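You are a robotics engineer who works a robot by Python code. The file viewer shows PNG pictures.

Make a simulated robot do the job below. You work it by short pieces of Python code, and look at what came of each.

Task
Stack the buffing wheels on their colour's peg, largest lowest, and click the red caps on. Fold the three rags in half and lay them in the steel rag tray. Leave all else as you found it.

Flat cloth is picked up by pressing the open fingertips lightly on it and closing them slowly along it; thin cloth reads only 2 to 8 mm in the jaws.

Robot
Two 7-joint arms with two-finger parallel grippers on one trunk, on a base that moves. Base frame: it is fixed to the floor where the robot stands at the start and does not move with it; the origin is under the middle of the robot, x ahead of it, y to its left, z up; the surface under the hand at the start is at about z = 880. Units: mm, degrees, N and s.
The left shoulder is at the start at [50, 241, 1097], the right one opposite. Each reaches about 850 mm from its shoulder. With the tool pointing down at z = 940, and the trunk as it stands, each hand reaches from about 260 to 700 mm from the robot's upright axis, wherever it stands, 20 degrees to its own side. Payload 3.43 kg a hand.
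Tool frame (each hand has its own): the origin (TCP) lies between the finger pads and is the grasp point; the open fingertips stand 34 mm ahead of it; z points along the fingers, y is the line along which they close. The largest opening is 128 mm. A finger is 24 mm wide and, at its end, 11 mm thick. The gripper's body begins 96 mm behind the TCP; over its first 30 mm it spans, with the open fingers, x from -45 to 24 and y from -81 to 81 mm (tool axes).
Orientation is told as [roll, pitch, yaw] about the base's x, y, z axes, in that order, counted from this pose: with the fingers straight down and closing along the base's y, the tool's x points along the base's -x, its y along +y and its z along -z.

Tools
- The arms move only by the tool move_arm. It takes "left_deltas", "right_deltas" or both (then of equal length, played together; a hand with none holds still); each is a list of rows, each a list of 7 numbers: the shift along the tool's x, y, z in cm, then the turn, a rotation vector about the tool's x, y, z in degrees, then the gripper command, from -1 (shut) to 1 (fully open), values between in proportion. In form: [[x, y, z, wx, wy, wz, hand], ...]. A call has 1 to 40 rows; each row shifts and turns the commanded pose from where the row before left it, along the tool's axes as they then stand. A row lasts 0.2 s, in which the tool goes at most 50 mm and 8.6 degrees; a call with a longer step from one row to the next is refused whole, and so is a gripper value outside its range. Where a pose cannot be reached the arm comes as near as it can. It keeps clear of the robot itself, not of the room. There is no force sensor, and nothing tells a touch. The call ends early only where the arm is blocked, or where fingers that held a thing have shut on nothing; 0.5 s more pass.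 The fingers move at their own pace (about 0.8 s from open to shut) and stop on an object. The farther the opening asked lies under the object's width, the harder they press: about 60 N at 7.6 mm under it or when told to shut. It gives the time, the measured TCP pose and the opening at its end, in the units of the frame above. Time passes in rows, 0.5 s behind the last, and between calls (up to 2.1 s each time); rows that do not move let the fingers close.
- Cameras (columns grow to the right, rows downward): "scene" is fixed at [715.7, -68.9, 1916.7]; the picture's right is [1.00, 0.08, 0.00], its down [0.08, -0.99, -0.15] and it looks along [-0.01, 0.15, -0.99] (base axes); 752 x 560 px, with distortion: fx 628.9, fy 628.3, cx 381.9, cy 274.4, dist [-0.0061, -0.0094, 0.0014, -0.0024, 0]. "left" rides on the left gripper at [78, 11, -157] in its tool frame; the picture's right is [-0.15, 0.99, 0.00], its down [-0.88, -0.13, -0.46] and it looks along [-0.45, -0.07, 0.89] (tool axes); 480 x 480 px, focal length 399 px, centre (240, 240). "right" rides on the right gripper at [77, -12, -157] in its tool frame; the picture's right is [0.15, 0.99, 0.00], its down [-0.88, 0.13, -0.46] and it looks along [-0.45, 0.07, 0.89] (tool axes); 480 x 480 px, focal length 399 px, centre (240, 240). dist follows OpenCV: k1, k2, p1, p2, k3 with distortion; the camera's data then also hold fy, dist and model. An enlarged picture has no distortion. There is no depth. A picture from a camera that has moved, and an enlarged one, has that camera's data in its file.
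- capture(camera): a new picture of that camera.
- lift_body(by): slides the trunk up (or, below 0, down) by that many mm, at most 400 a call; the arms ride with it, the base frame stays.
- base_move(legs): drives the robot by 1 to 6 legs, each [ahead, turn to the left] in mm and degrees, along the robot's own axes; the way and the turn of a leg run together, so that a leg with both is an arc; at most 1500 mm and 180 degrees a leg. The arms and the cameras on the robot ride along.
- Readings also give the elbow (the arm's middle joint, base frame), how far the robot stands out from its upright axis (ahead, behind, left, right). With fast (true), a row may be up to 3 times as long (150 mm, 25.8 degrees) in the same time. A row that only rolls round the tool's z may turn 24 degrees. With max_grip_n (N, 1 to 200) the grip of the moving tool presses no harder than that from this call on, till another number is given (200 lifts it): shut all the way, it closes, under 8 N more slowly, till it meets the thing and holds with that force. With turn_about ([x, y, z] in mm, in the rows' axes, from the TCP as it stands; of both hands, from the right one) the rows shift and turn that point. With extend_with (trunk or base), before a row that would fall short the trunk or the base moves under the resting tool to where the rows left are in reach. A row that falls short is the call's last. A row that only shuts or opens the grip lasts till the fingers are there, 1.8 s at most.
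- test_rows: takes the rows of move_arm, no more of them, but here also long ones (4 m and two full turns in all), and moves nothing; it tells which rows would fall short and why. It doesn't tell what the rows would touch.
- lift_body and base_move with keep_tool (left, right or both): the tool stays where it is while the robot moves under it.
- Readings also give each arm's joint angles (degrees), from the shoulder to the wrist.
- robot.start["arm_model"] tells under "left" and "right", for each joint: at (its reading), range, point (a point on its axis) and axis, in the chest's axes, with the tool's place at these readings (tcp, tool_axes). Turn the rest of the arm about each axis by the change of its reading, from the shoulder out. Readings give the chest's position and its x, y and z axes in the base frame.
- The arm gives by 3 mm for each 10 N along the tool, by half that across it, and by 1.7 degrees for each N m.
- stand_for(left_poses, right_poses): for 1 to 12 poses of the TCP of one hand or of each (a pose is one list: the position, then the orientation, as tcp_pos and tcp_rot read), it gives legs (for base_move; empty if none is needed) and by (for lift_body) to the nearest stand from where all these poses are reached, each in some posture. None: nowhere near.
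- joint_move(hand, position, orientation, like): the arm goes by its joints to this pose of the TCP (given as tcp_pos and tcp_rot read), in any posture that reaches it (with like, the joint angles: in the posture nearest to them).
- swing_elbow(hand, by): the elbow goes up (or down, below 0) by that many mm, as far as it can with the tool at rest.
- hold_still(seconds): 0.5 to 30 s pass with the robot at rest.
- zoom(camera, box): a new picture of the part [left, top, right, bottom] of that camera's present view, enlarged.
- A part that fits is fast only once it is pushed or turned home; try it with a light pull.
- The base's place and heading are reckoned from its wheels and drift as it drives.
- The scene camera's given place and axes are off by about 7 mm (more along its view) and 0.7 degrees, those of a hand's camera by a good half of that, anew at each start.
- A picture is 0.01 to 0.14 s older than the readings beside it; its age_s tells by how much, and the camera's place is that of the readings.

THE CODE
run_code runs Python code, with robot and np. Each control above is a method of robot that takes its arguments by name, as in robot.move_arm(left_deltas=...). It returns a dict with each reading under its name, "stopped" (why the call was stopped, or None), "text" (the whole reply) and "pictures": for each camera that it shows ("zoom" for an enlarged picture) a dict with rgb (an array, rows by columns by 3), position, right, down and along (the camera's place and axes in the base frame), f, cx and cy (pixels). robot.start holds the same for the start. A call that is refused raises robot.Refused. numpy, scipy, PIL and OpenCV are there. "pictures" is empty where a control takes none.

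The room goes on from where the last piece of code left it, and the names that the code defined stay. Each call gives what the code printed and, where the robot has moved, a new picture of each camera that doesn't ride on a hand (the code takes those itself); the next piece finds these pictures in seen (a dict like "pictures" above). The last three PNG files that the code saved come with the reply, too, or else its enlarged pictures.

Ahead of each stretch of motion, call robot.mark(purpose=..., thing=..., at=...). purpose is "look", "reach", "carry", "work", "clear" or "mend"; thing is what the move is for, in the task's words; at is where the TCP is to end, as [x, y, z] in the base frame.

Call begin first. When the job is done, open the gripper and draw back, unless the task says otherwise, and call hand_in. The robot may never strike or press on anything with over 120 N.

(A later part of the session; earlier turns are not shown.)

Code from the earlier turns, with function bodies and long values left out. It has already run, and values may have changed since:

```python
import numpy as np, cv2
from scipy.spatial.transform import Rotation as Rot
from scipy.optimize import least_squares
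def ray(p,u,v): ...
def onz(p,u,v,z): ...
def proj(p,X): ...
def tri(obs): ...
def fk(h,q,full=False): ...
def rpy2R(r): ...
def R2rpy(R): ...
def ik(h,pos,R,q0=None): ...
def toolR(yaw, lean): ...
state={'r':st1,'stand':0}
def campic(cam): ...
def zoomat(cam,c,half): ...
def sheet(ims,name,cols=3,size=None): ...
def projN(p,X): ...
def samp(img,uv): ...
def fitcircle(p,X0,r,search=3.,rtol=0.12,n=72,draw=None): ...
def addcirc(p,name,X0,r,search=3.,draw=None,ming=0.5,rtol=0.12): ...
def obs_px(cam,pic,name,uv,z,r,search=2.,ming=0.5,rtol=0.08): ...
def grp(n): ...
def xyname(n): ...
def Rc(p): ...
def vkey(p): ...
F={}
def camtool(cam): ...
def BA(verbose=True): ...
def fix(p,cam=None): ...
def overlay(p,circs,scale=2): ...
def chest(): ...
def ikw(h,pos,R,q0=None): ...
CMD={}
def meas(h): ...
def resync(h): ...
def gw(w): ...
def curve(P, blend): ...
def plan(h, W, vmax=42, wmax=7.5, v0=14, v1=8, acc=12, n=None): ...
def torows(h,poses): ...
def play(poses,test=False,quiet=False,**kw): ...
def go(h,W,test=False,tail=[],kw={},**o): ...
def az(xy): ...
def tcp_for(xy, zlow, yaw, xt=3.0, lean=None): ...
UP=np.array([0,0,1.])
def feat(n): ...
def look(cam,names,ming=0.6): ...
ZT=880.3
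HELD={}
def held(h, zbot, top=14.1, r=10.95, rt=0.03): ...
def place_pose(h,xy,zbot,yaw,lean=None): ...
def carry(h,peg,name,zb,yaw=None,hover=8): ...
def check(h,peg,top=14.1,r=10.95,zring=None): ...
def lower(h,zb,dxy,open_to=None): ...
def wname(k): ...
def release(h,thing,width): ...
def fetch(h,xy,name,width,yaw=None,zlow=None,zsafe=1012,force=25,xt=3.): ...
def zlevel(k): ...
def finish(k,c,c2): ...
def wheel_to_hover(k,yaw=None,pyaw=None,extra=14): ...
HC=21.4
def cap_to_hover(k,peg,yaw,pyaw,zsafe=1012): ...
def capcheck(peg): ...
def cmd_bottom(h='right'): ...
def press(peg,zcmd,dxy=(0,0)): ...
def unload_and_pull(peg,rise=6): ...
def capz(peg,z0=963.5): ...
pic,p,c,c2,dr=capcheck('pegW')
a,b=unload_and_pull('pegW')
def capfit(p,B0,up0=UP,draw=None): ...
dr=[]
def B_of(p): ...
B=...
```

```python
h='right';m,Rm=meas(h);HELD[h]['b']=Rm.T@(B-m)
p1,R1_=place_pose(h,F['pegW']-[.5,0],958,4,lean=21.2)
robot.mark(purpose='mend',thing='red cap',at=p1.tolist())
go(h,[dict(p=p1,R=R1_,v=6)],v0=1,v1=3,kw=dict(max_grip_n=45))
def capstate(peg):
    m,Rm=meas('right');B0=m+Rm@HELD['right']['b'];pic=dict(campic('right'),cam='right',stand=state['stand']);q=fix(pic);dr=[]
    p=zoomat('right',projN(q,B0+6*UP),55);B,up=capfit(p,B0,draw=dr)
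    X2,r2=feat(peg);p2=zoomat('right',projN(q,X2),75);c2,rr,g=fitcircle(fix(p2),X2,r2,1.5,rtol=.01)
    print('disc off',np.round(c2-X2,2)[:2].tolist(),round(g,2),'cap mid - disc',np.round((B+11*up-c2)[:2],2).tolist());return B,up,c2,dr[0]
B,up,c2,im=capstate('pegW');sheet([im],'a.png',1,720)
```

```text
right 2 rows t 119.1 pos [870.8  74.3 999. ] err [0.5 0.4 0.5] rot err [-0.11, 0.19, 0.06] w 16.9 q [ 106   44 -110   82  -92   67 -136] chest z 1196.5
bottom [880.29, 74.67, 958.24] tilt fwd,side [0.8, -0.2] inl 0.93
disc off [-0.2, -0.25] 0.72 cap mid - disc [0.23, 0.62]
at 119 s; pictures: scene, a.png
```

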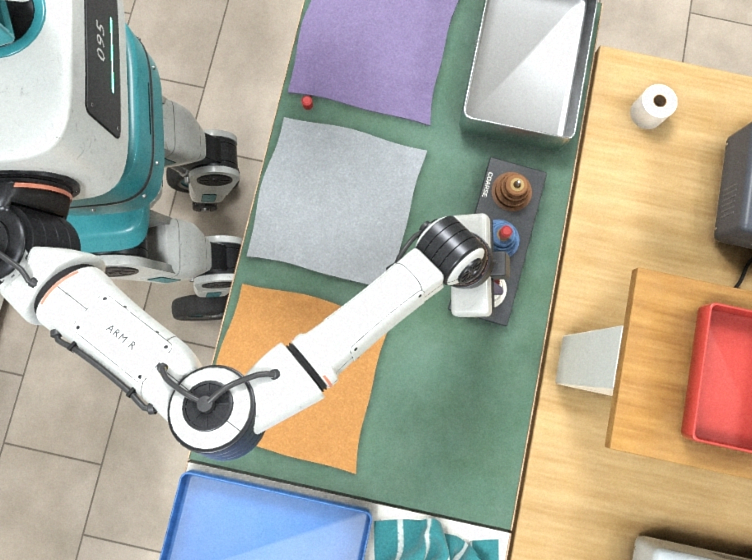

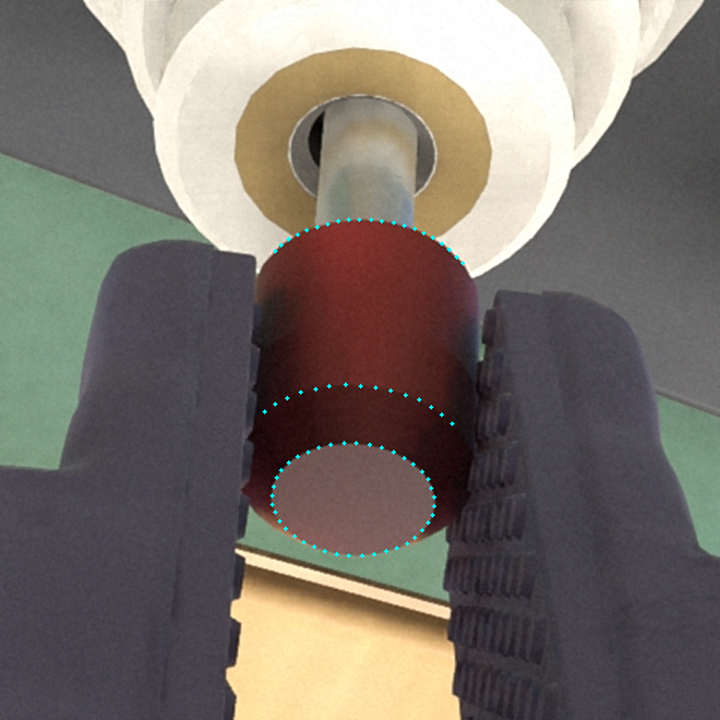

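```python
m,Rm=meas(h);HELD[h]['b']=Rm.T@(B-m)
press('pegW',937.5,[-.35,-.55])
B,up,c2,im=capstate('pegW');sheet([im],'a.png',1,720)
```

```text
right 6 rows t 120.4 pos [871.3  74.1 981.9] err [1.  0.7 3.7] rot err [-0.07, -0.31, 0.06] w 16.9 q [ 104   44 -112   82  -93   64 -135] chest z 1196.9
bottom [880.69, 74.58, 941.65] tilt fwd,side [0.4, -0.2] inl 0.91
disc off [-0.27, -0.09] 0.71 cap mid - disc [0.63, 0.35]
at 120 s; pictures: scene, a.png
```

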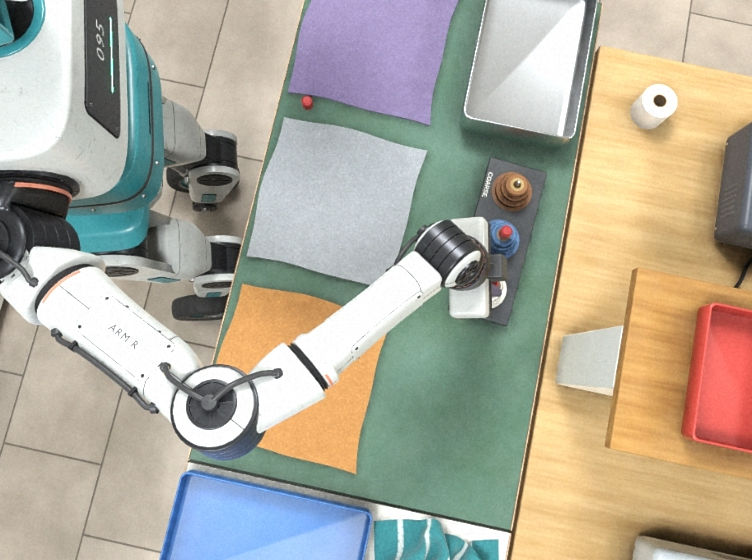

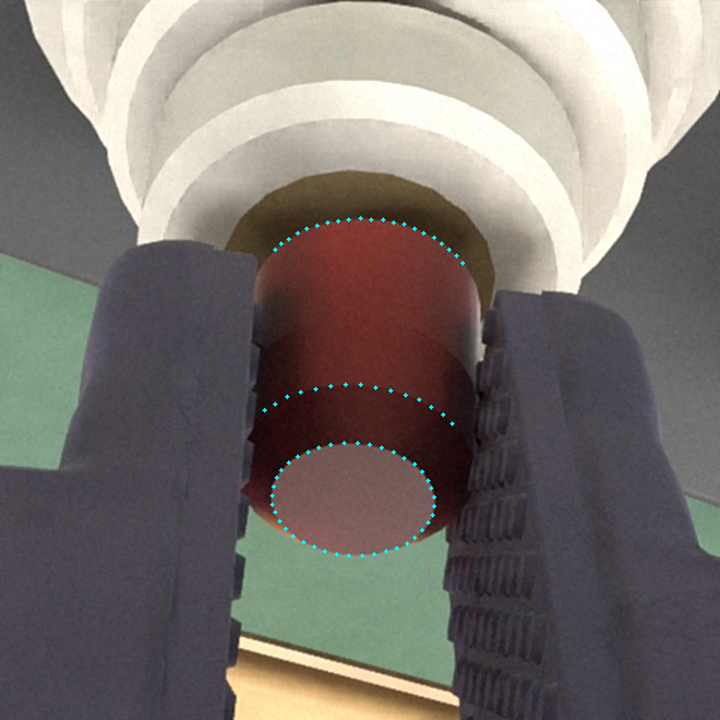

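```python
press('pegW',928,[-.5,-.35])
B,up,c2,im=capstate('pegW');sheet([im],'a.png',1,720)
```

```text
right 5 rows t 121.5 pos [871.2  74.2 981.7] err [ 0.5  1.1 13. ] rot err [0.16, -0.89, 0.04] w 16.9 q [ 104   45 -112   82  -94   64 -134] chest z 1196.9
bottom [881.11, 74.74, 941.49] tilt fwd,side [-0.3, -0.1] inl 0.93
disc off [-0.12, -0.09] 0.69 cap mid - disc [0.78, 0.49]
at 122 s; pictures: scene, a.png
```

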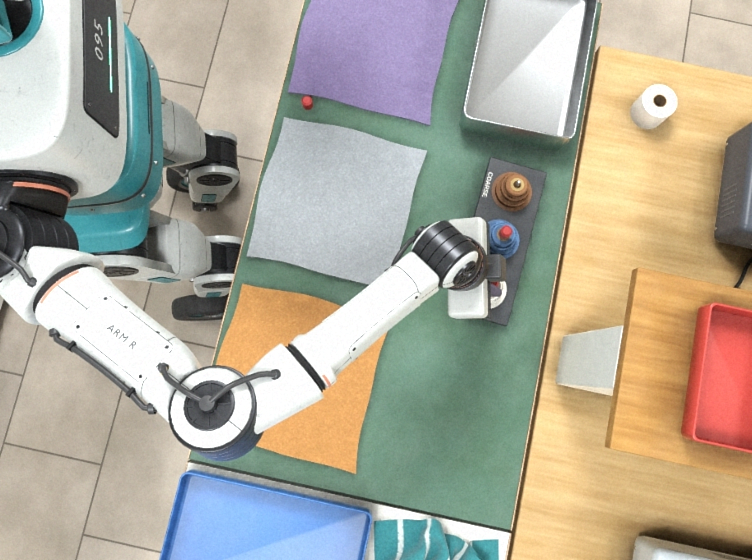

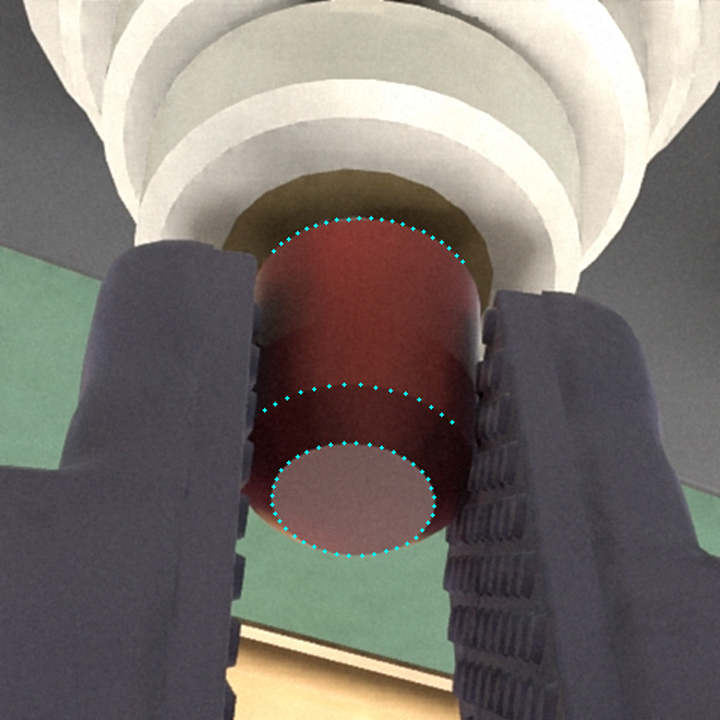

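```python
def ease_and_pull(peg,B,rise=6,force=1.5):
    h='right';m,Rm=meas(h);cb=cmd_bottom()
    robot.mark(purpose='work',thing='red cap',at=(m+rise*UP).tolist())
    go(h,[dict(p=CMD[h]['p']+np.r_[B[:2]-[.5,.3]-cb[:2],B[2]-1.0-cb[2]],v=6)],v0=4,v1=2)
    B1,_,_,a=capstate(peg)
    go(h,[dict(p=CMD[h]['p']+(rise+1)*UP,v=2.5)],v0=.7,v1=2,kw=dict(max_grip_n=force))
    pic=dict(campic(h),cam=h,stand=state['stand']);p=zoomat(h,projN(fix(pic),B1+6*UP),55);dr=[];capfit(p,B1,draw=dr)
    return a,dr[0]
a,b=ease_and_pull('pegW',B);sheet([a,b],'a.png',2,600)
```

```text
right 3 rows t 122.3 pos [871.7  74.3 982.1] err [0.7 0.3 0.9] rot err [0.01, -0.1, 0.1] w 16.9 q [ 104   44 -111   82  -93   65 -135] chest z 1196.5
bottom [881.0, 74.89, 941.85] tilt fwd,side [0.5, -0.1] inl 0.91
disc off [-0.41, -0.01] 0.69 cap mid - disc [1.11, 0.59]
right 3 rows t 123.4 pos [871.4  74.  988.3] err [ 0.4 -0.   0.1] rot err [-0.11, 0.19, 0.06] w 17.6 q [ 105   44 -111   82  -93   66 -135] chest z 1196.7
bottom [878.83, 75.29, 944.73] tilt fwd,side [-3.2, 1.5] inl 0.36
at 123 s; pictures: scene, a.png
```

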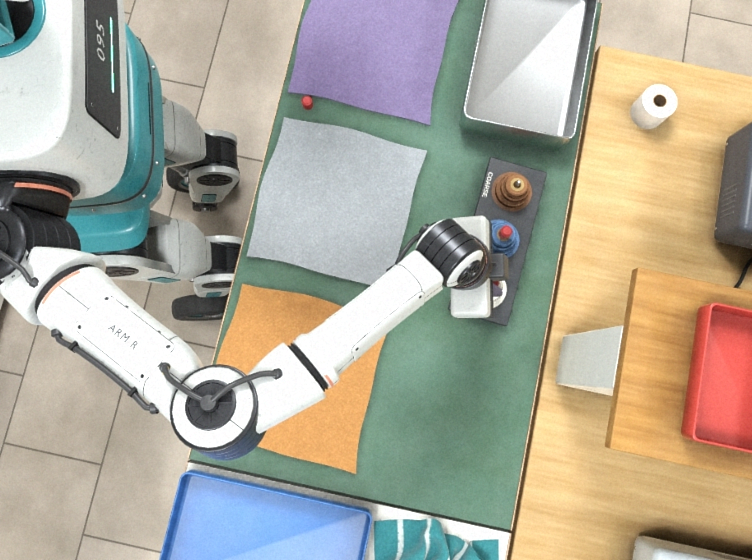

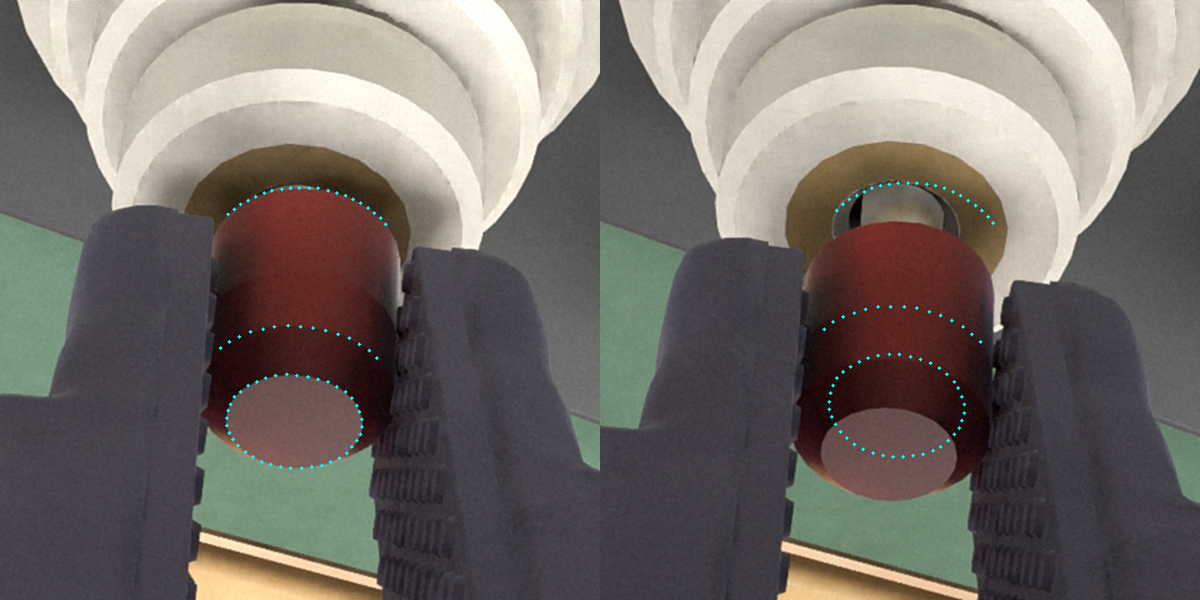

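```python
h='right';p0=CMD[h]['p'];cb=cmd_bottom()
top=p0+(976-cb[2])*UP;end=p0+np.r_[F['pegW']-[.75,.4]-cb[:2],955-cb[2]]
robot.mark(purpose='mend',thing='red cap',at=end.tolist())
go(h,[dict(p=top,v=10)],v0=1,v1=4,kw=dict(max_grip_n=45))
B,up,c2,im0=capstate('pegW');m,Rm=meas(h);print(Rm.T@(B-m),HELD[h]['b'])
dr=look('right',['tipW'],ming=2)
go(h,[dict(p=end,v=8)],v0=4,v1=1.5)
B,up,c2,im=capstate('pegW');sheet([im0,im],'a.png',2,720)
```

```text
right 4 rows t 124.5 pos [ 871.3   73.9 1016.5] err [ 0.3 -0.1 -0.2] rot err [-0.11, 0.19, 0.06] w 16.9 q [ 107   44 -110   81  -91   69 -137] chest z 1196.7
bottom [880.68, 74.48, 975.89] tilt fwd,side [0.6, -0.1] inl 0.91
disc off [0.53, 0.07] 0.67 cap mid - disc [-0.12, 0.09]
[ 5.8 -0.  41.3] [ 5.7 -0.2 41.5]
tipW off [0.85, 0.15] r 2.02 q 0.93
right 3 rows t 125.5 pos [870.2  74.  995.7] err [ 0.2  0.5 -0. ] rot err [-0.1, 0.09, 0.06] w 16.9 q [ 106   44 -112   82  -92   66 -136] chest z 1196.5
bottom [879.58, 74.58, 955.2] tilt fwd,side [0.6, -0.2] inl 0.91
disc off [-0.9, 0.3] 0.69 cap mid - disc [0.2, -0.03]
at 126 s; pictures: scene, a.png
```

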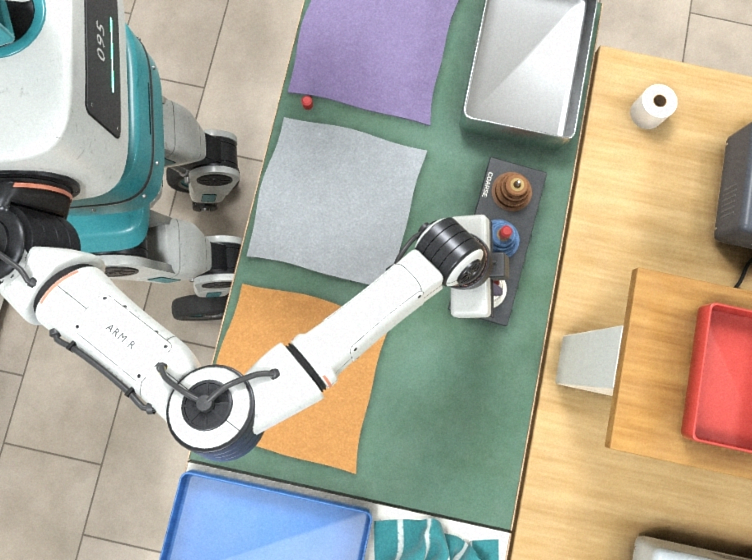

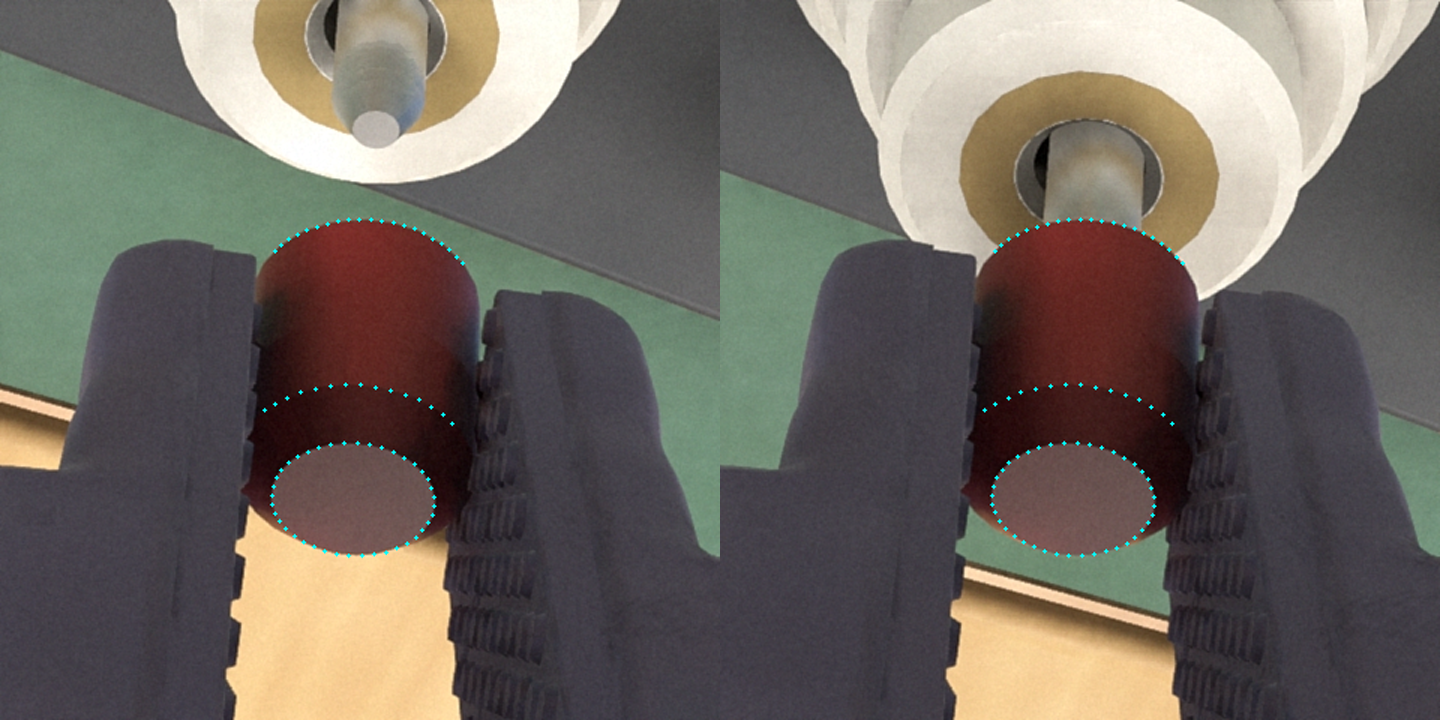

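```python
p0=CMD[h]['p'];end=p0+np.r_[-.15,0,-10.5]
robot.mark(purpose='work',thing='red cap',at=end.tolist())
go(h,[dict(p=end,v=3)],v0=2,v1=1,acc=2)
B,up,c2,im=capstate('pegW');dr=look('right',['pegBl'],ming=2);sheet([im],'a.png',1,720)
```

```text
right 4 rows t 126.8 pos [871.4  74.  985.3] err [1.5 0.5 0.1] rot err [0.01, -0.2, 0.1] w 16.9 q [ 105   44 -112   82  -93   65 -135] chest z 1196.5
bottom [880.78, 74.53, 944.93] tilt fwd,side [0.3, -0.2] inl 0.95
disc off [-0.93, -0.18] 0.69 cap mid - disc [1.38, 0.4]
pegBl off [-1.05, -0.69] r 33.68 q 0.68
at 127 s; pictures: scene, a.png
```

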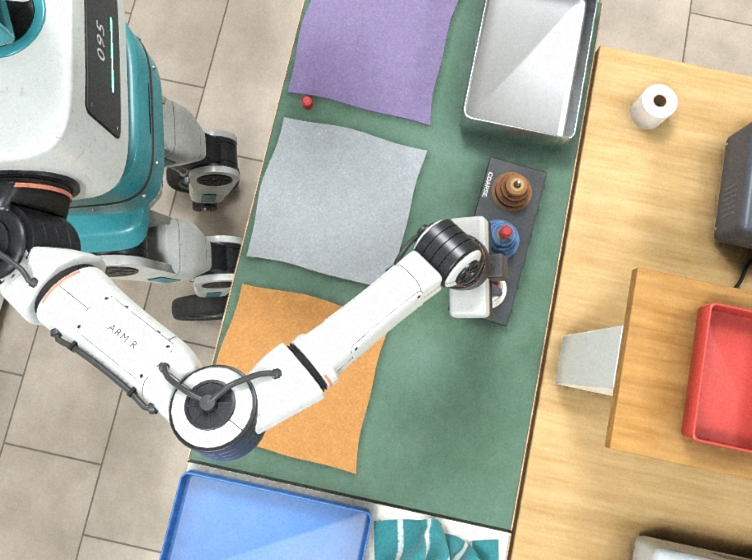

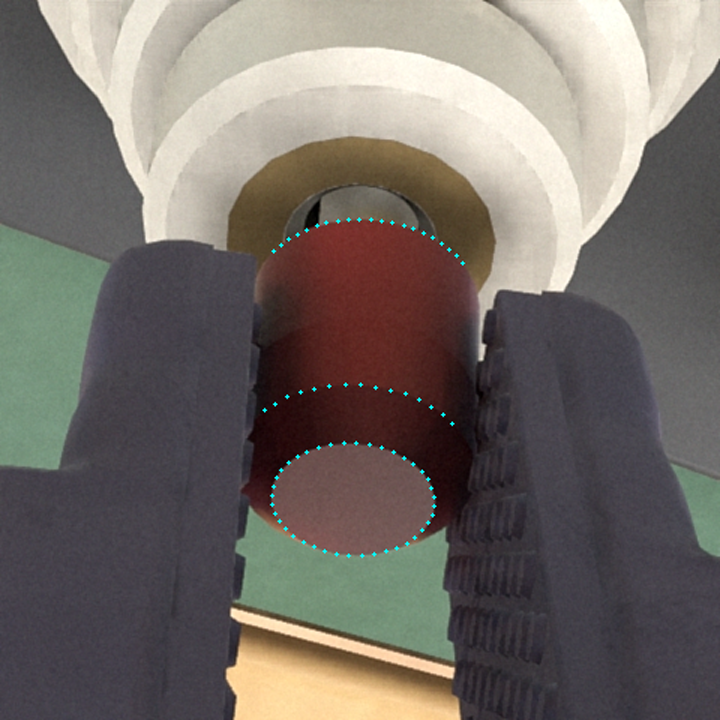

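```python
def pnp(cam='right'):
    # true shift of the camera against its told place, from the peg discs and fixed caps
    pic=dict(campic(cam),cam=cam,stand=state['stand']);q=fix(pic);A=[];b=[]
    for X,r in FIXED:
        uv=projN(q,X)
        if not(15<uv[0]<465 and 15<uv[1]<350):continue
        d=np.linalg.norm(X-q['position']);p=zoomat(cam,uv,max(40,r*1.3*399/d));c,rr,g=fitcircle(fix(p),X,r,2,rtol=.015)
        if g<.45:continue
        v=(X-q['position']);H=-v[2]
        A+=[[1,0,v[0]/H],[0,1,v[1]/H]];b+=list(-(c-X)[:2])
        if r>20:A+=[[0,0,.35]];b+=[-.35*(rr/r-1)*H]
    e=np.linalg.lstsq(np.array(A),np.array(b),rcond=None)[0];print('hand truly off by',np.round(e,2).tolist(),'res',np.round(np.array(A)@e-b,2).tolist());return e
FIXED=[feat(k) for k in('pegW','pegBl','pegBr')]+[(np.r_[F['pegBl'],962.95],6.03),feat('tipBr')]
pnp()
p0=CMD[h]['p'];end=p0+np.r_[2.4,0.2,0]
go(h,[dict(p=end,v=2)],v0=1,v1=1,acc=2)
B,up,c2,im=capstate('pegW');pnp();sheet([im],'a.png',1,720)
```

```text
hand truly off by [0.23, 0.11, 1.02] res [-0.05, 0.06, 0.07, -0.02, -0.03, -0.05, 0.07, -0.03]
right 2 rows t 127.4 pos [872.5  74.  984.8] err [ 0.2  0.3 -0.4] rot err [-0.11, 0.19, 0.06] w 16.9 q [ 105   44 -112   81  -92   65 -136] chest z 1196.5
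bottom [881.69, 74.52, 944.42] tilt fwd,side [0.7, -0.1] inl 0.89
disc off [0.47, -0.06] 0.68 cap mid - disc [0.97, 0.27]
hand truly off by [-0.54, 0.1, 0.01] res [-0.04, 0.05, 0.06, -0.0, -0.03, -0.04, 0.04, -0.02]
at 127 s; pictures: scene, a.png
```

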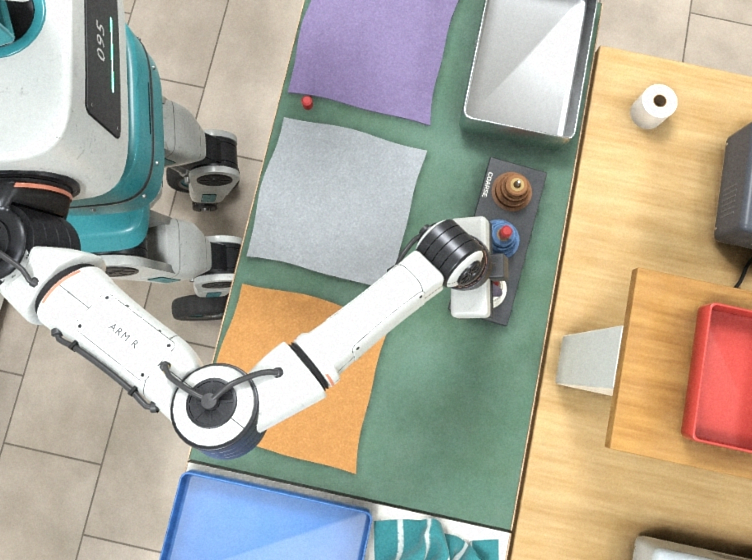

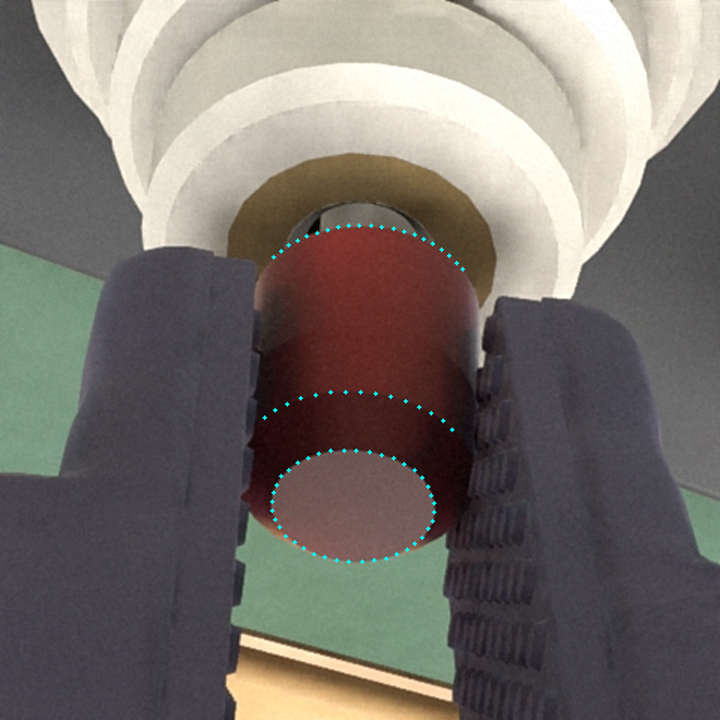

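```python
def capz(peg,z0=963.5):
    e=pnp();pic=dict(campic('right'),cam='right',stand=state['stand']);q=fix(pic);X=np.r_[F[peg],z0]
    p=zoomat('right',projN(q,X-12*UP),55);c,rr,g=fitcircle(fix(p),X,6.03,5,rtol=.03)
    o=fix(p)['position']+e;d=c+e-o;t=((F[peg]-o[:2])@d[:2])/(d[:2]@d[:2]);P=o+t*d
    print('cap top z on the peg axis',round(P[2],2),'side',np.round(P[:2]-F[peg],2).tolist(),'q',round(g,2));return P[2],p
def push(dz,force=60):
    h='right';fw=CMD[h]['R'][:,2]*[1,1,0];fw/=np.linalg.norm(fw)
    p0=CMD[h]['p'];end=p0-dz*UP+fw*.12*dz
    robot.mark(purpose='work',thing='red cap',at=end.tolist())
    go(h,[dict(p=end,v=3.5)],v0=2,v1=2,acc=3,tail=[-1],kw=dict(max_grip_n=force))
CMD[h]['p']=CMD[h]['p']  # commanded bottom is now about 944.8
print(cmd_bottom())
push(cmd_bottom()[2]-923)
z,p=capz('pegW');sheet([p],'a.png',1,720)
```

```text
[881.9  74.2 944.5]
right 8 rows t 129.1 pos [872.1  74.  980.2] err [-2.7  0.1 16.5] rot err [-0.06, -0.51, -0.04] w 16.9 q [ 104   44 -112   81  -93   64 -135] chest z 1196.7
hand truly off by [0.11, -0.11, 0.44] res [-0.0, 0.03, 0.09, -0.02, -0.01, -0.07, 0.03, -0.02]
cap top z on the peg axis 963.45 side [-0.01, 0.04] q 0.92
at 129 s; pictures: scene, a.png
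```

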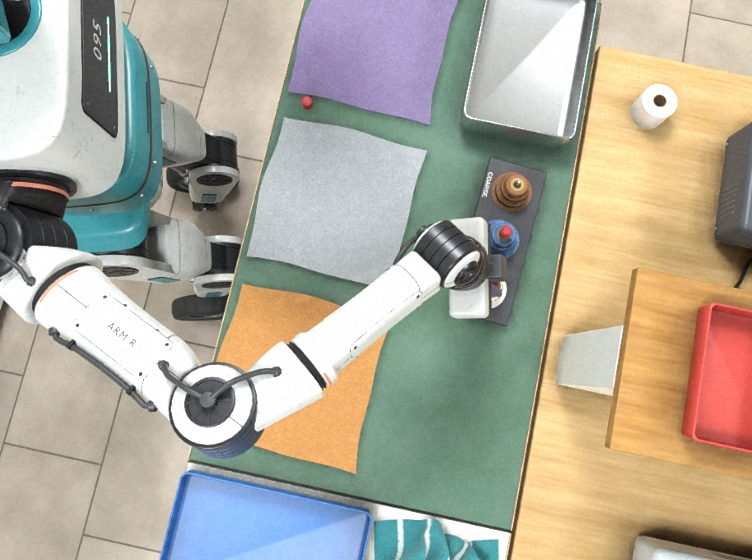

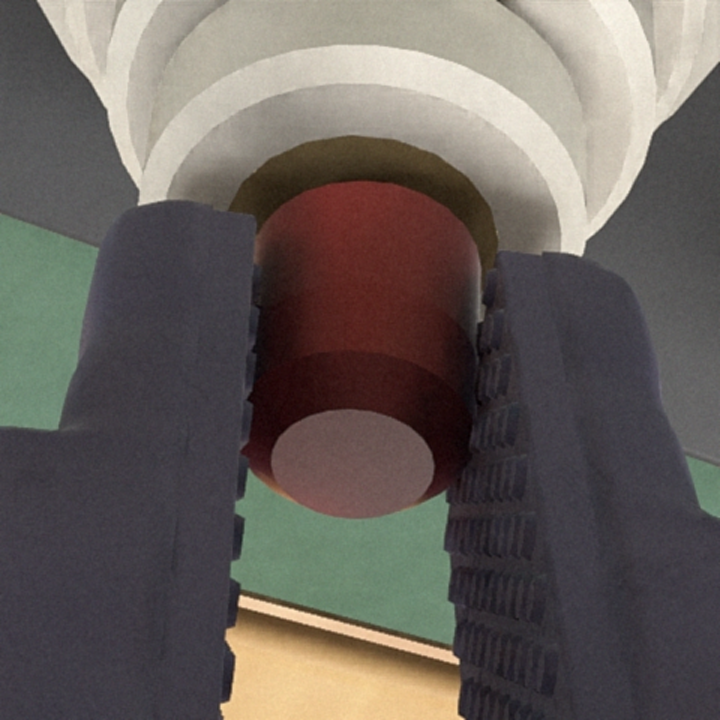

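```python
def ease_and_pull(peg,xy,rise=6,force=1.5):
    h='right';m,Rm=meas(h)
    robot.mark(purpose='work',thing='red cap',at=(m+rise*UP).tolist())
    go(h,[dict(p=np.r_[xy,m[2]-0.9],v=7)],v0=4,v1=2)
    z0,a=capz(peg)
    go(h,[dict(p=CMD[h]['p']+(rise+1)*UP,v=2.5)],v0=.7,v1=2,kw=dict(max_grip_n=force))
    z1,b=capz(peg,z0);return a,b
a,b=ease_and_pull('pegW',[872.2,73.7]);sheet([a,b],'a.png',2,600)
```

```text
right 3 rows t 130.0 pos [872.4  74.  980.2] err [0.2 0.3 0.9] rot err [-0.09, -0.11, 0.16] w 16.7 q [ 104   44 -112   82  -93   64 -135] chest z 1196.2
hand truly off by [0.15, 0.03, -0.02] res [-0.03, 0.04, 0.05, -0.04, -0.01, -0.06, 0.08, -0.03]
cap top z on the peg axis 963.46 side [-0.0, 0.03] q 0.93
right 3 rows t 131.0 pos [872.5  73.8 984.7] err [ 0.3  0.1 -1.6] rot err [0.09, 0.11, 0.24] w 17.8 q [ 105   44 -111   82  -92   65 -136] chest z 1196.5
hand truly off by [-0.26, -0.04, -1.25] res [0.01, 0.03, 0.14, 0.18, -0.05, 0.08, -0.19, 0.02]
cap top z on the peg axis 962.5 side [-0.0, 0.02] q 0.94
at 131 s; pictures: scene, a.png
```

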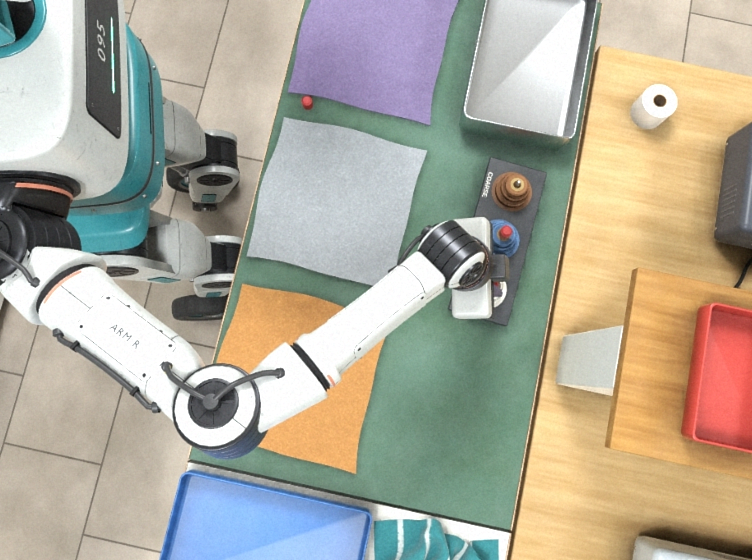

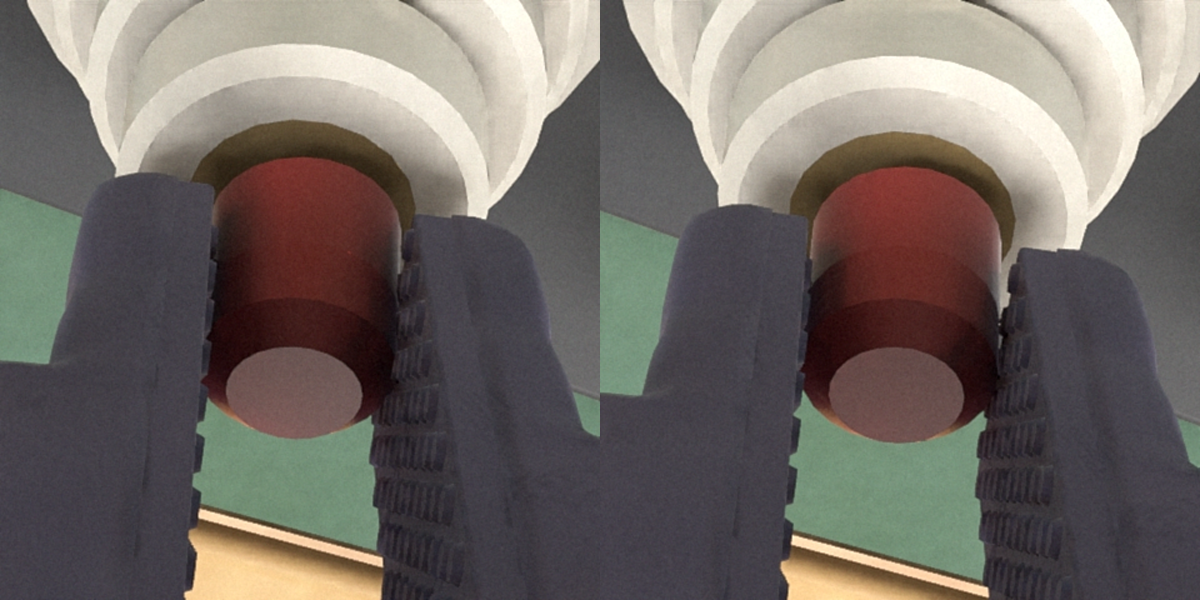

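```python
release('right','red cap',32)
e=pnp();pic=dict(campic('right'),cam='right',stand=1);B0=np.r_[F['pegW'],941.3];pz=zoomat('right',projN(fix(pic),B0+6*UP),55);Bf,_=capfit(pz,B0);print('capfit bias',Bf+e-B0)
capz('pegW',962.7)
yaw=55;p,R_=tcp_for(F['c3'],ZT+6,yaw,4.);p0=CMD['right']['p']
W=[dict(p=np.r_[p0[:2],1026],b=(25,50)),dict(p=np.r_[p[:2],1005],R=R_,g=gw(34),b=(50,45)),dict(p=p+30*UP)]
t=go('right',W,test=True,v1=5)
```

```text
hand truly off by [0.56, 0.28, 0.45] res [-0.04, 0.06, 0.06, 0.04, -0.03, 0.01, 0.0, -0.02]
bottom [880.81, 74.34, 940.14] tilt fwd,side [-0.3, 0.0] inl 0.95
capfit bias [ 1.   0.3 -0.7]
hand truly off by [0.54, 0.28, 0.46] res [-0.04, 0.06, 0.07, 0.03, -0.04, -0.0, 0.01, -0.02]
cap top z on the peg axis 962.91 side [-0.02, 0.09] q 0.9
every row is in reach
at 132 s; pictures: scene, 320_zoom.png, 321_zoom.png, 323_zoom.png
```

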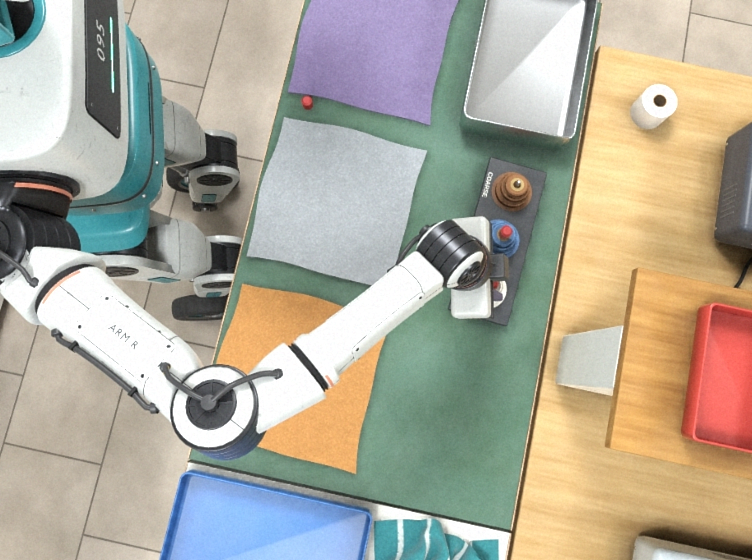

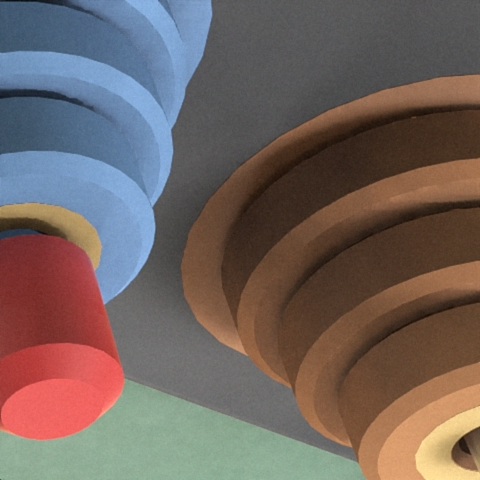

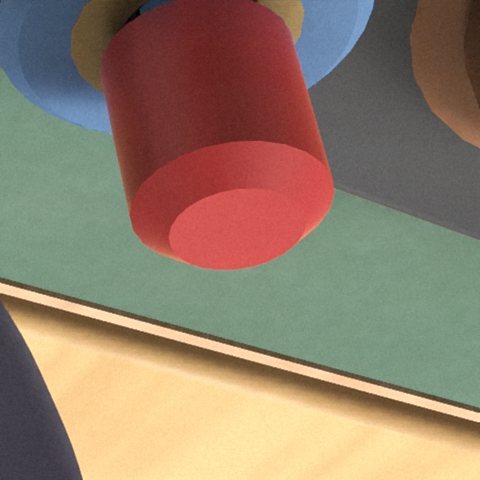

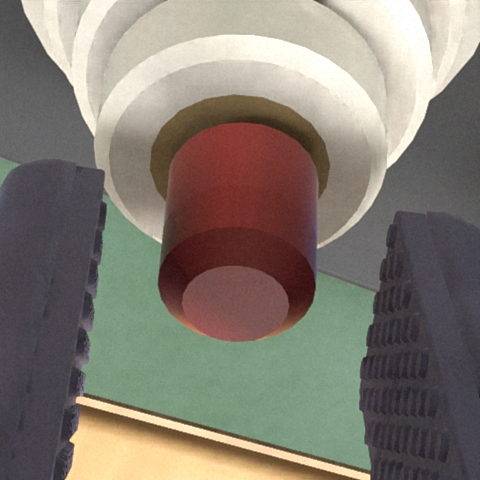

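```python
robot.mark(purpose='reach',thing='red cap',at=p.tolist())
go('right',W,v1=5)
dr=look('right',['c3'],ming=2);pic=campic('right');sheet([pic]+dr,'a.png',2,720)
```

```text
right 15 rows t 136.1 pos [554.2 365.6 952.9] err [0.2 0.4 0.5] rot err [-0.16, 0.11, 0.2] w 33.8 q [ 105   14 -108  121 -103   62 -114] chest z 1197.7
c3 off [1.74, 0.76] r 6.34 q 0.47
at 136 s; pictures: scene, a.png
```

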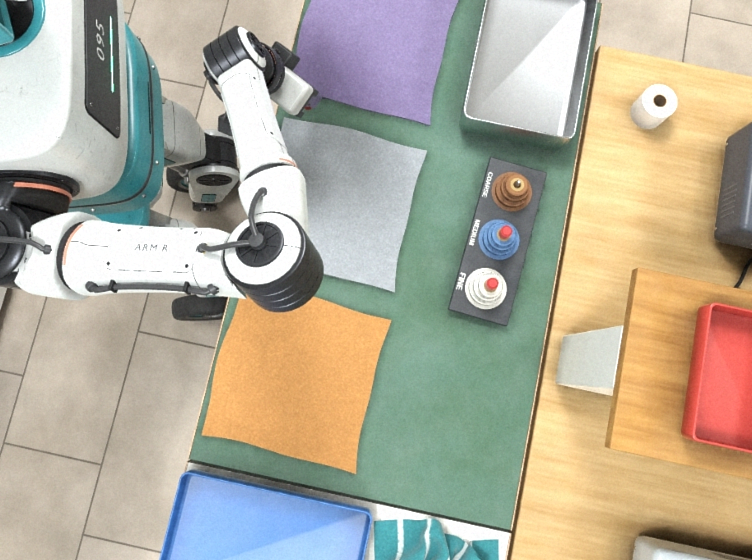

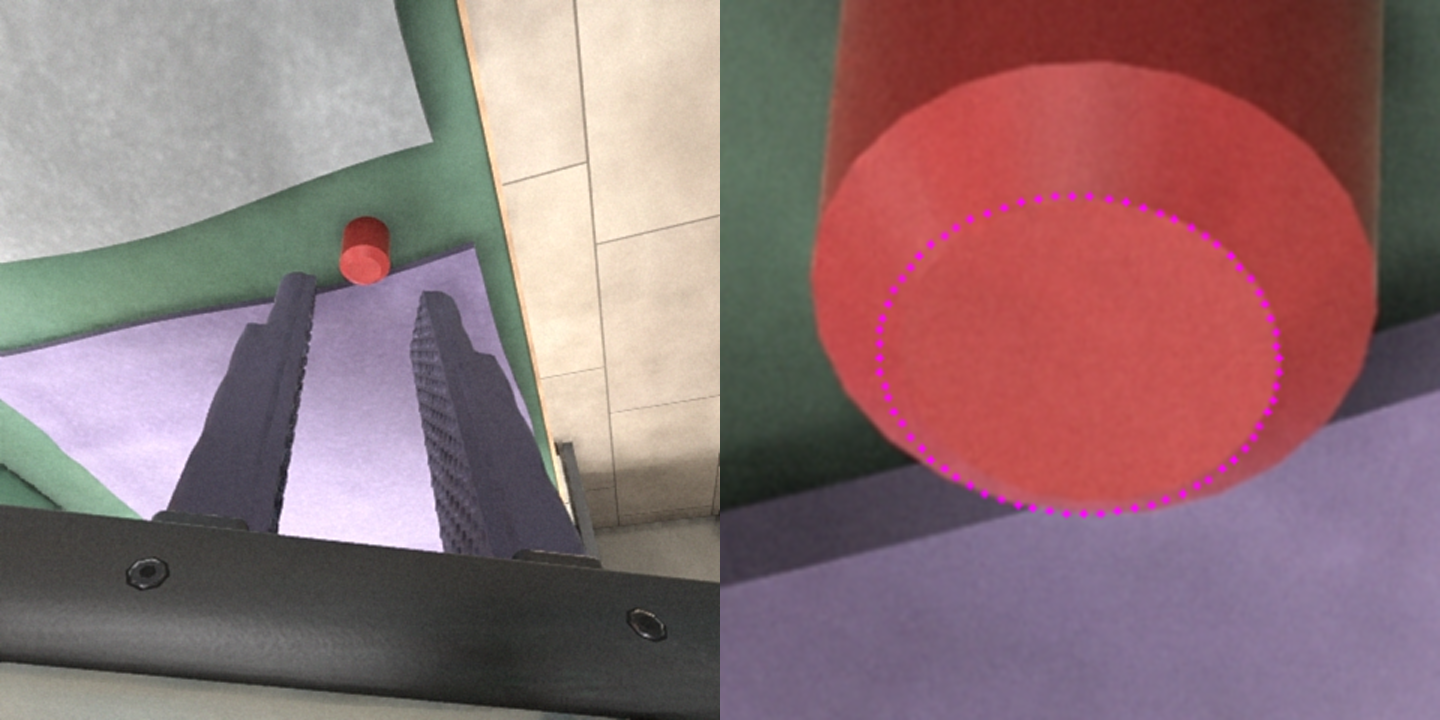

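```python
h='right';go(h,[dict(p=p+np.array([1.2,.4,0]))],v0=8,v1=4,tail=[gw(34),-1],kw=dict(max_grip_n=55))
pic0,z0=held(h,ZT,top=HC,r=6.05);assert 13<state['r']['right_grip_width']<19
m,Rm=meas(h);Bf,up=capfit(z0,m+Rm@HELD[h]['b']);BIAS=np.array([.62,0,-.62])
def unbias(B,p): v=B+10*UP-fix(p)['position'];return B-1.25*v/np.linalg.norm(v)
HELD[h]['b']=Rm.T@(unbias(Bf,z0)-m);print(HELD[h]['b']);HELD[h]['b'][1]=-.1
carry(h,'pegBr','red cap',941.5,16,hover=6)
FIXED=[feat(k) for k in('pegW','pegBl','pegBr')]+[(np.r_[F[k],962.93],6.03) for k in('pegBl','pegW')]
def captrue(peg):
    e=pnp();m,Rm=meas('right');B0=m+Rm@HELD['right']['b'];pic=dict(campic('right'),cam='right',stand=state['stand']);dr=[]
    p=zoomat('right',projN(fix(pic),B0+6*UP),55);B,up=capfit(p,B0,draw=dr);B=unbias(B,p)+e
    print('true bottom',np.round(B,2).tolist(),'off axis',np.round(B[:2]+8*up[:2]-F[peg],2).tolist(),'cmd',np.round(cmd_bottom(),2).tolist());return B,pic,dr[0]
B,pic,im=captrue('pegBr');sheet([pic0,pic,im],'a.png',3,500)
```

```text
right 5 rows t 137.8 pos [555.1 365.4 922.6] err [-0.1 -0.2  0.2] rot err [0.24, 0.17, 0.2] w 16.7 q [ 102   13 -111  120 -109   60 -112] chest z 1197.7
held [558.9 372.  901.7] r 5.99 q 0.9 bottom in tool [7.38, 0.46, 42.34]
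bottom [559.48, 373.09, 879.21] tilt fwd,side [-0.5, 0.0] inl 0.96
[ 7.1  0.5 42.6]
right 14 rows t 141.0 pos [ 906.8  238.4 1000.3] err [-0.5 -0.5 -0.6] rot err [0.24, -0.14, -0.03] w 16.6 q [ 100   17 -106   56  -85   67 -147] chest z 1196.8
hand truly off by [0.0, 0.13, 0.62] res [-0.01, 0.23, -0.12, -0.06, 0.08, -0.05, 0.07, -0.31]
bottom [914.91, 241.08, 956.61] tilt fwd,side [-0.5, -0.1] inl 0.95
true bottom [914.14, 240.91, 958.16] off axis [-0.83, -0.14] cmd [914.9, 241.03, 958.4]
at 141 s; pictures: scene, a.png
```

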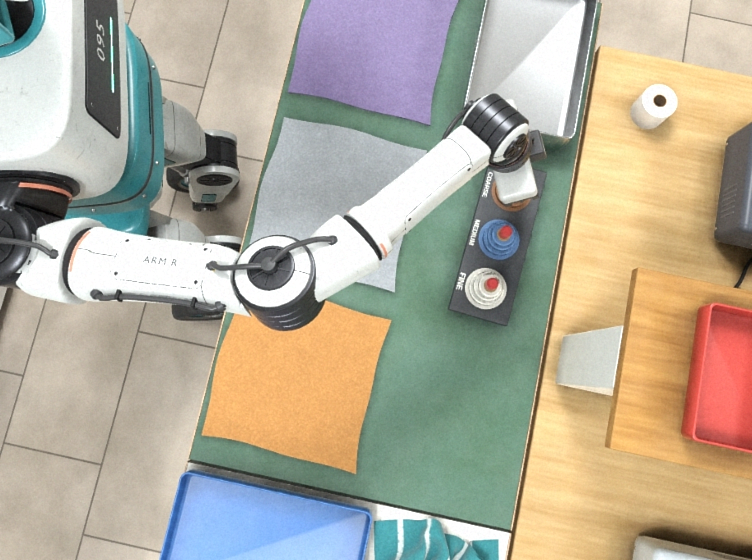

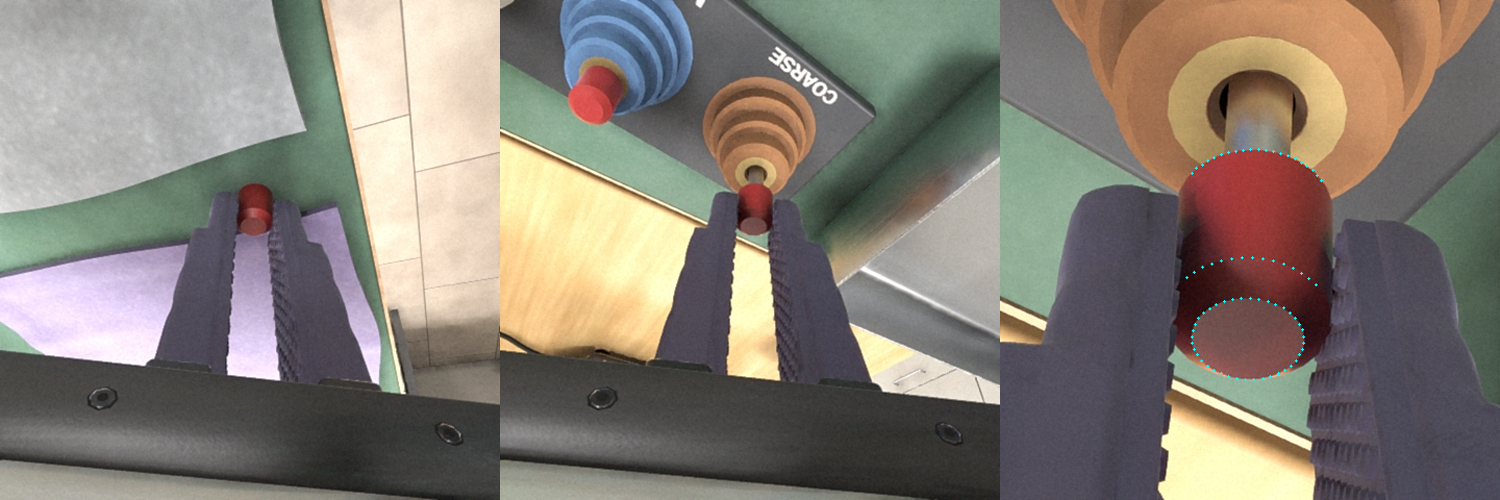

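```python
p0=CMD[h]['p'];cb=cmd_bottom();fw=CMD[h]['R'][:,2]*[1,1,0];fw/=np.linalg.norm(fw)
pA=p0+np.r_[.8,.1,954.5-cb[2]];pB=p0+np.r_[.8,.1,944-cb[2]];pC=pB-19.5*UP+fw*.12*19.5;XY3=pB[:2].copy()
robot.mark(purpose='work',thing='red cap',at=pC.tolist())
go(h,[dict(p=pA,b=1,v=5),dict(p=pB,b=1,v=5),dict(p=pC,v=3.5)],v0=3,v1=2,acc=3,tail=[-1],kw=dict(max_grip_n=60))
z,p=capz('pegBr');B,pic,im=captrue('pegBr');sheet([pic,p],'a.png',2,600)
```

```text
right 10 rows t 143.1 pos [908.  239.  984.6] err [-2.3 -0.7 17.6] rot err [0.43, -0.81, -0.13] w 16.6 q [  98   17 -106   55  -86   65 -147] chest z 1197.0
hand truly off by [-0.07, -0.05, 0.17] res [-0.02, 0.12, -0.08, -0.05, 0.02, -0.01, 0.06, -0.14]
cap top z on the peg axis 964.15 side [-0.01, 0.03] q 0.96
hand truly off by [-0.01, -0.02, 0.04] res [-0.07, 0.02, -0.06, 0.07, -0.02]
bottom [916.31, 241.6, 941.32] tilt fwd,side [-0.5, -0.1] inl 0.92
true bottom [915.52, 241.27, 942.28] off axis [0.54, 0.23] cmd [917.95, 241.78, 924.5]
at 143 s; pictures: scene, a.png
```

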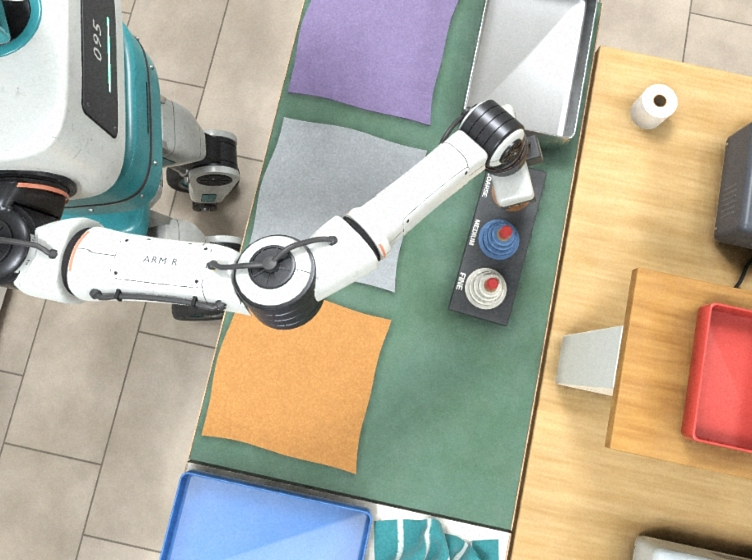

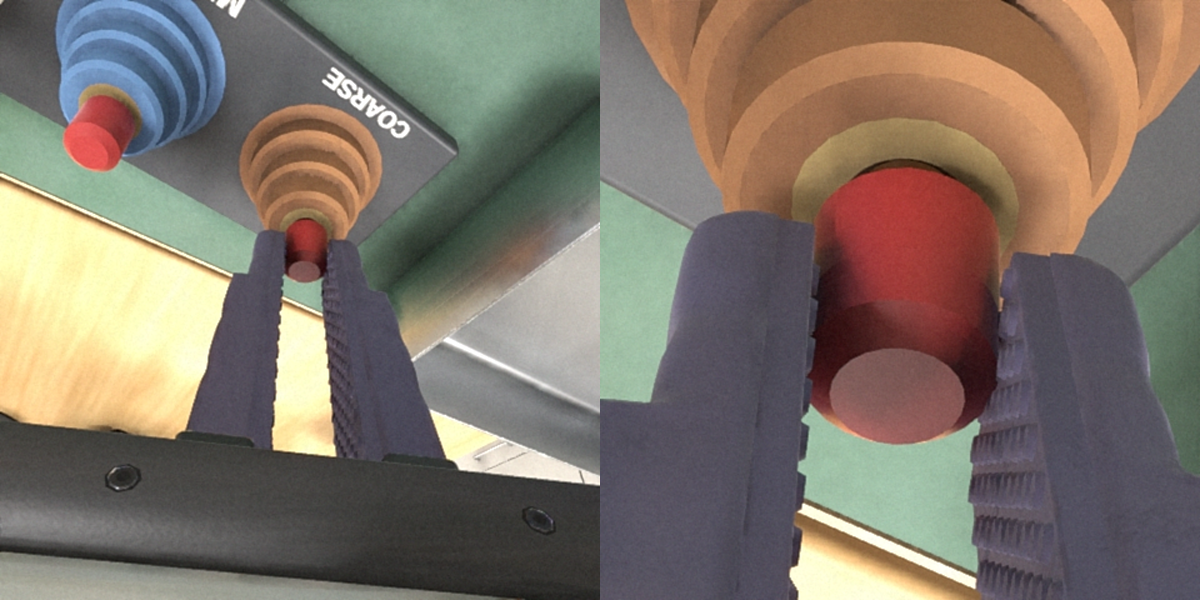

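```python
end=CMD[h]['p']-3*UP-fw*.5
robot.mark(purpose='work',thing='red cap',at=end.tolist())
go(h,[dict(p=end,v=2)],v0=1,v1=1,acc=3,tail=[-1])
z,p=capz('pegBr');B,pic,im=captrue('pegBr');sheet([pic,p],'a.png',2,600)
```

```text
right 3 rows t 143.8 pos [907.5 238.8 983.6] err [-2.3 -0.8 19.6] rot err [0.45, -0.91, -0.23] w 16.6 q [  98   17 -106   55  -87   65 -147] chest z 1196.9
hand truly off by [-0.02, -0.04, 0.24] res [-0.05, 0.1, -0.07, -0.06, -0.01, -0.01, 0.11, -0.09]
cap top z on the peg axis 962.91 side [-0.01, 0.02] q 0.96
hand truly off by [-0.02, -0.04, 0.22] res [-0.04, 0.08, -0.05, -0.06, -0.01, -0.01, 0.1, -0.07]
bottom [915.69, 241.45, 940.53] tilt fwd,side [-0.3, 0.1] inl 0.95
true bottom [914.88, 241.1, 941.67] off axis [-0.05, 0.03] cmd [917.47, 241.64, 921.5]
at 144 s; pictures: scene, a.png
```

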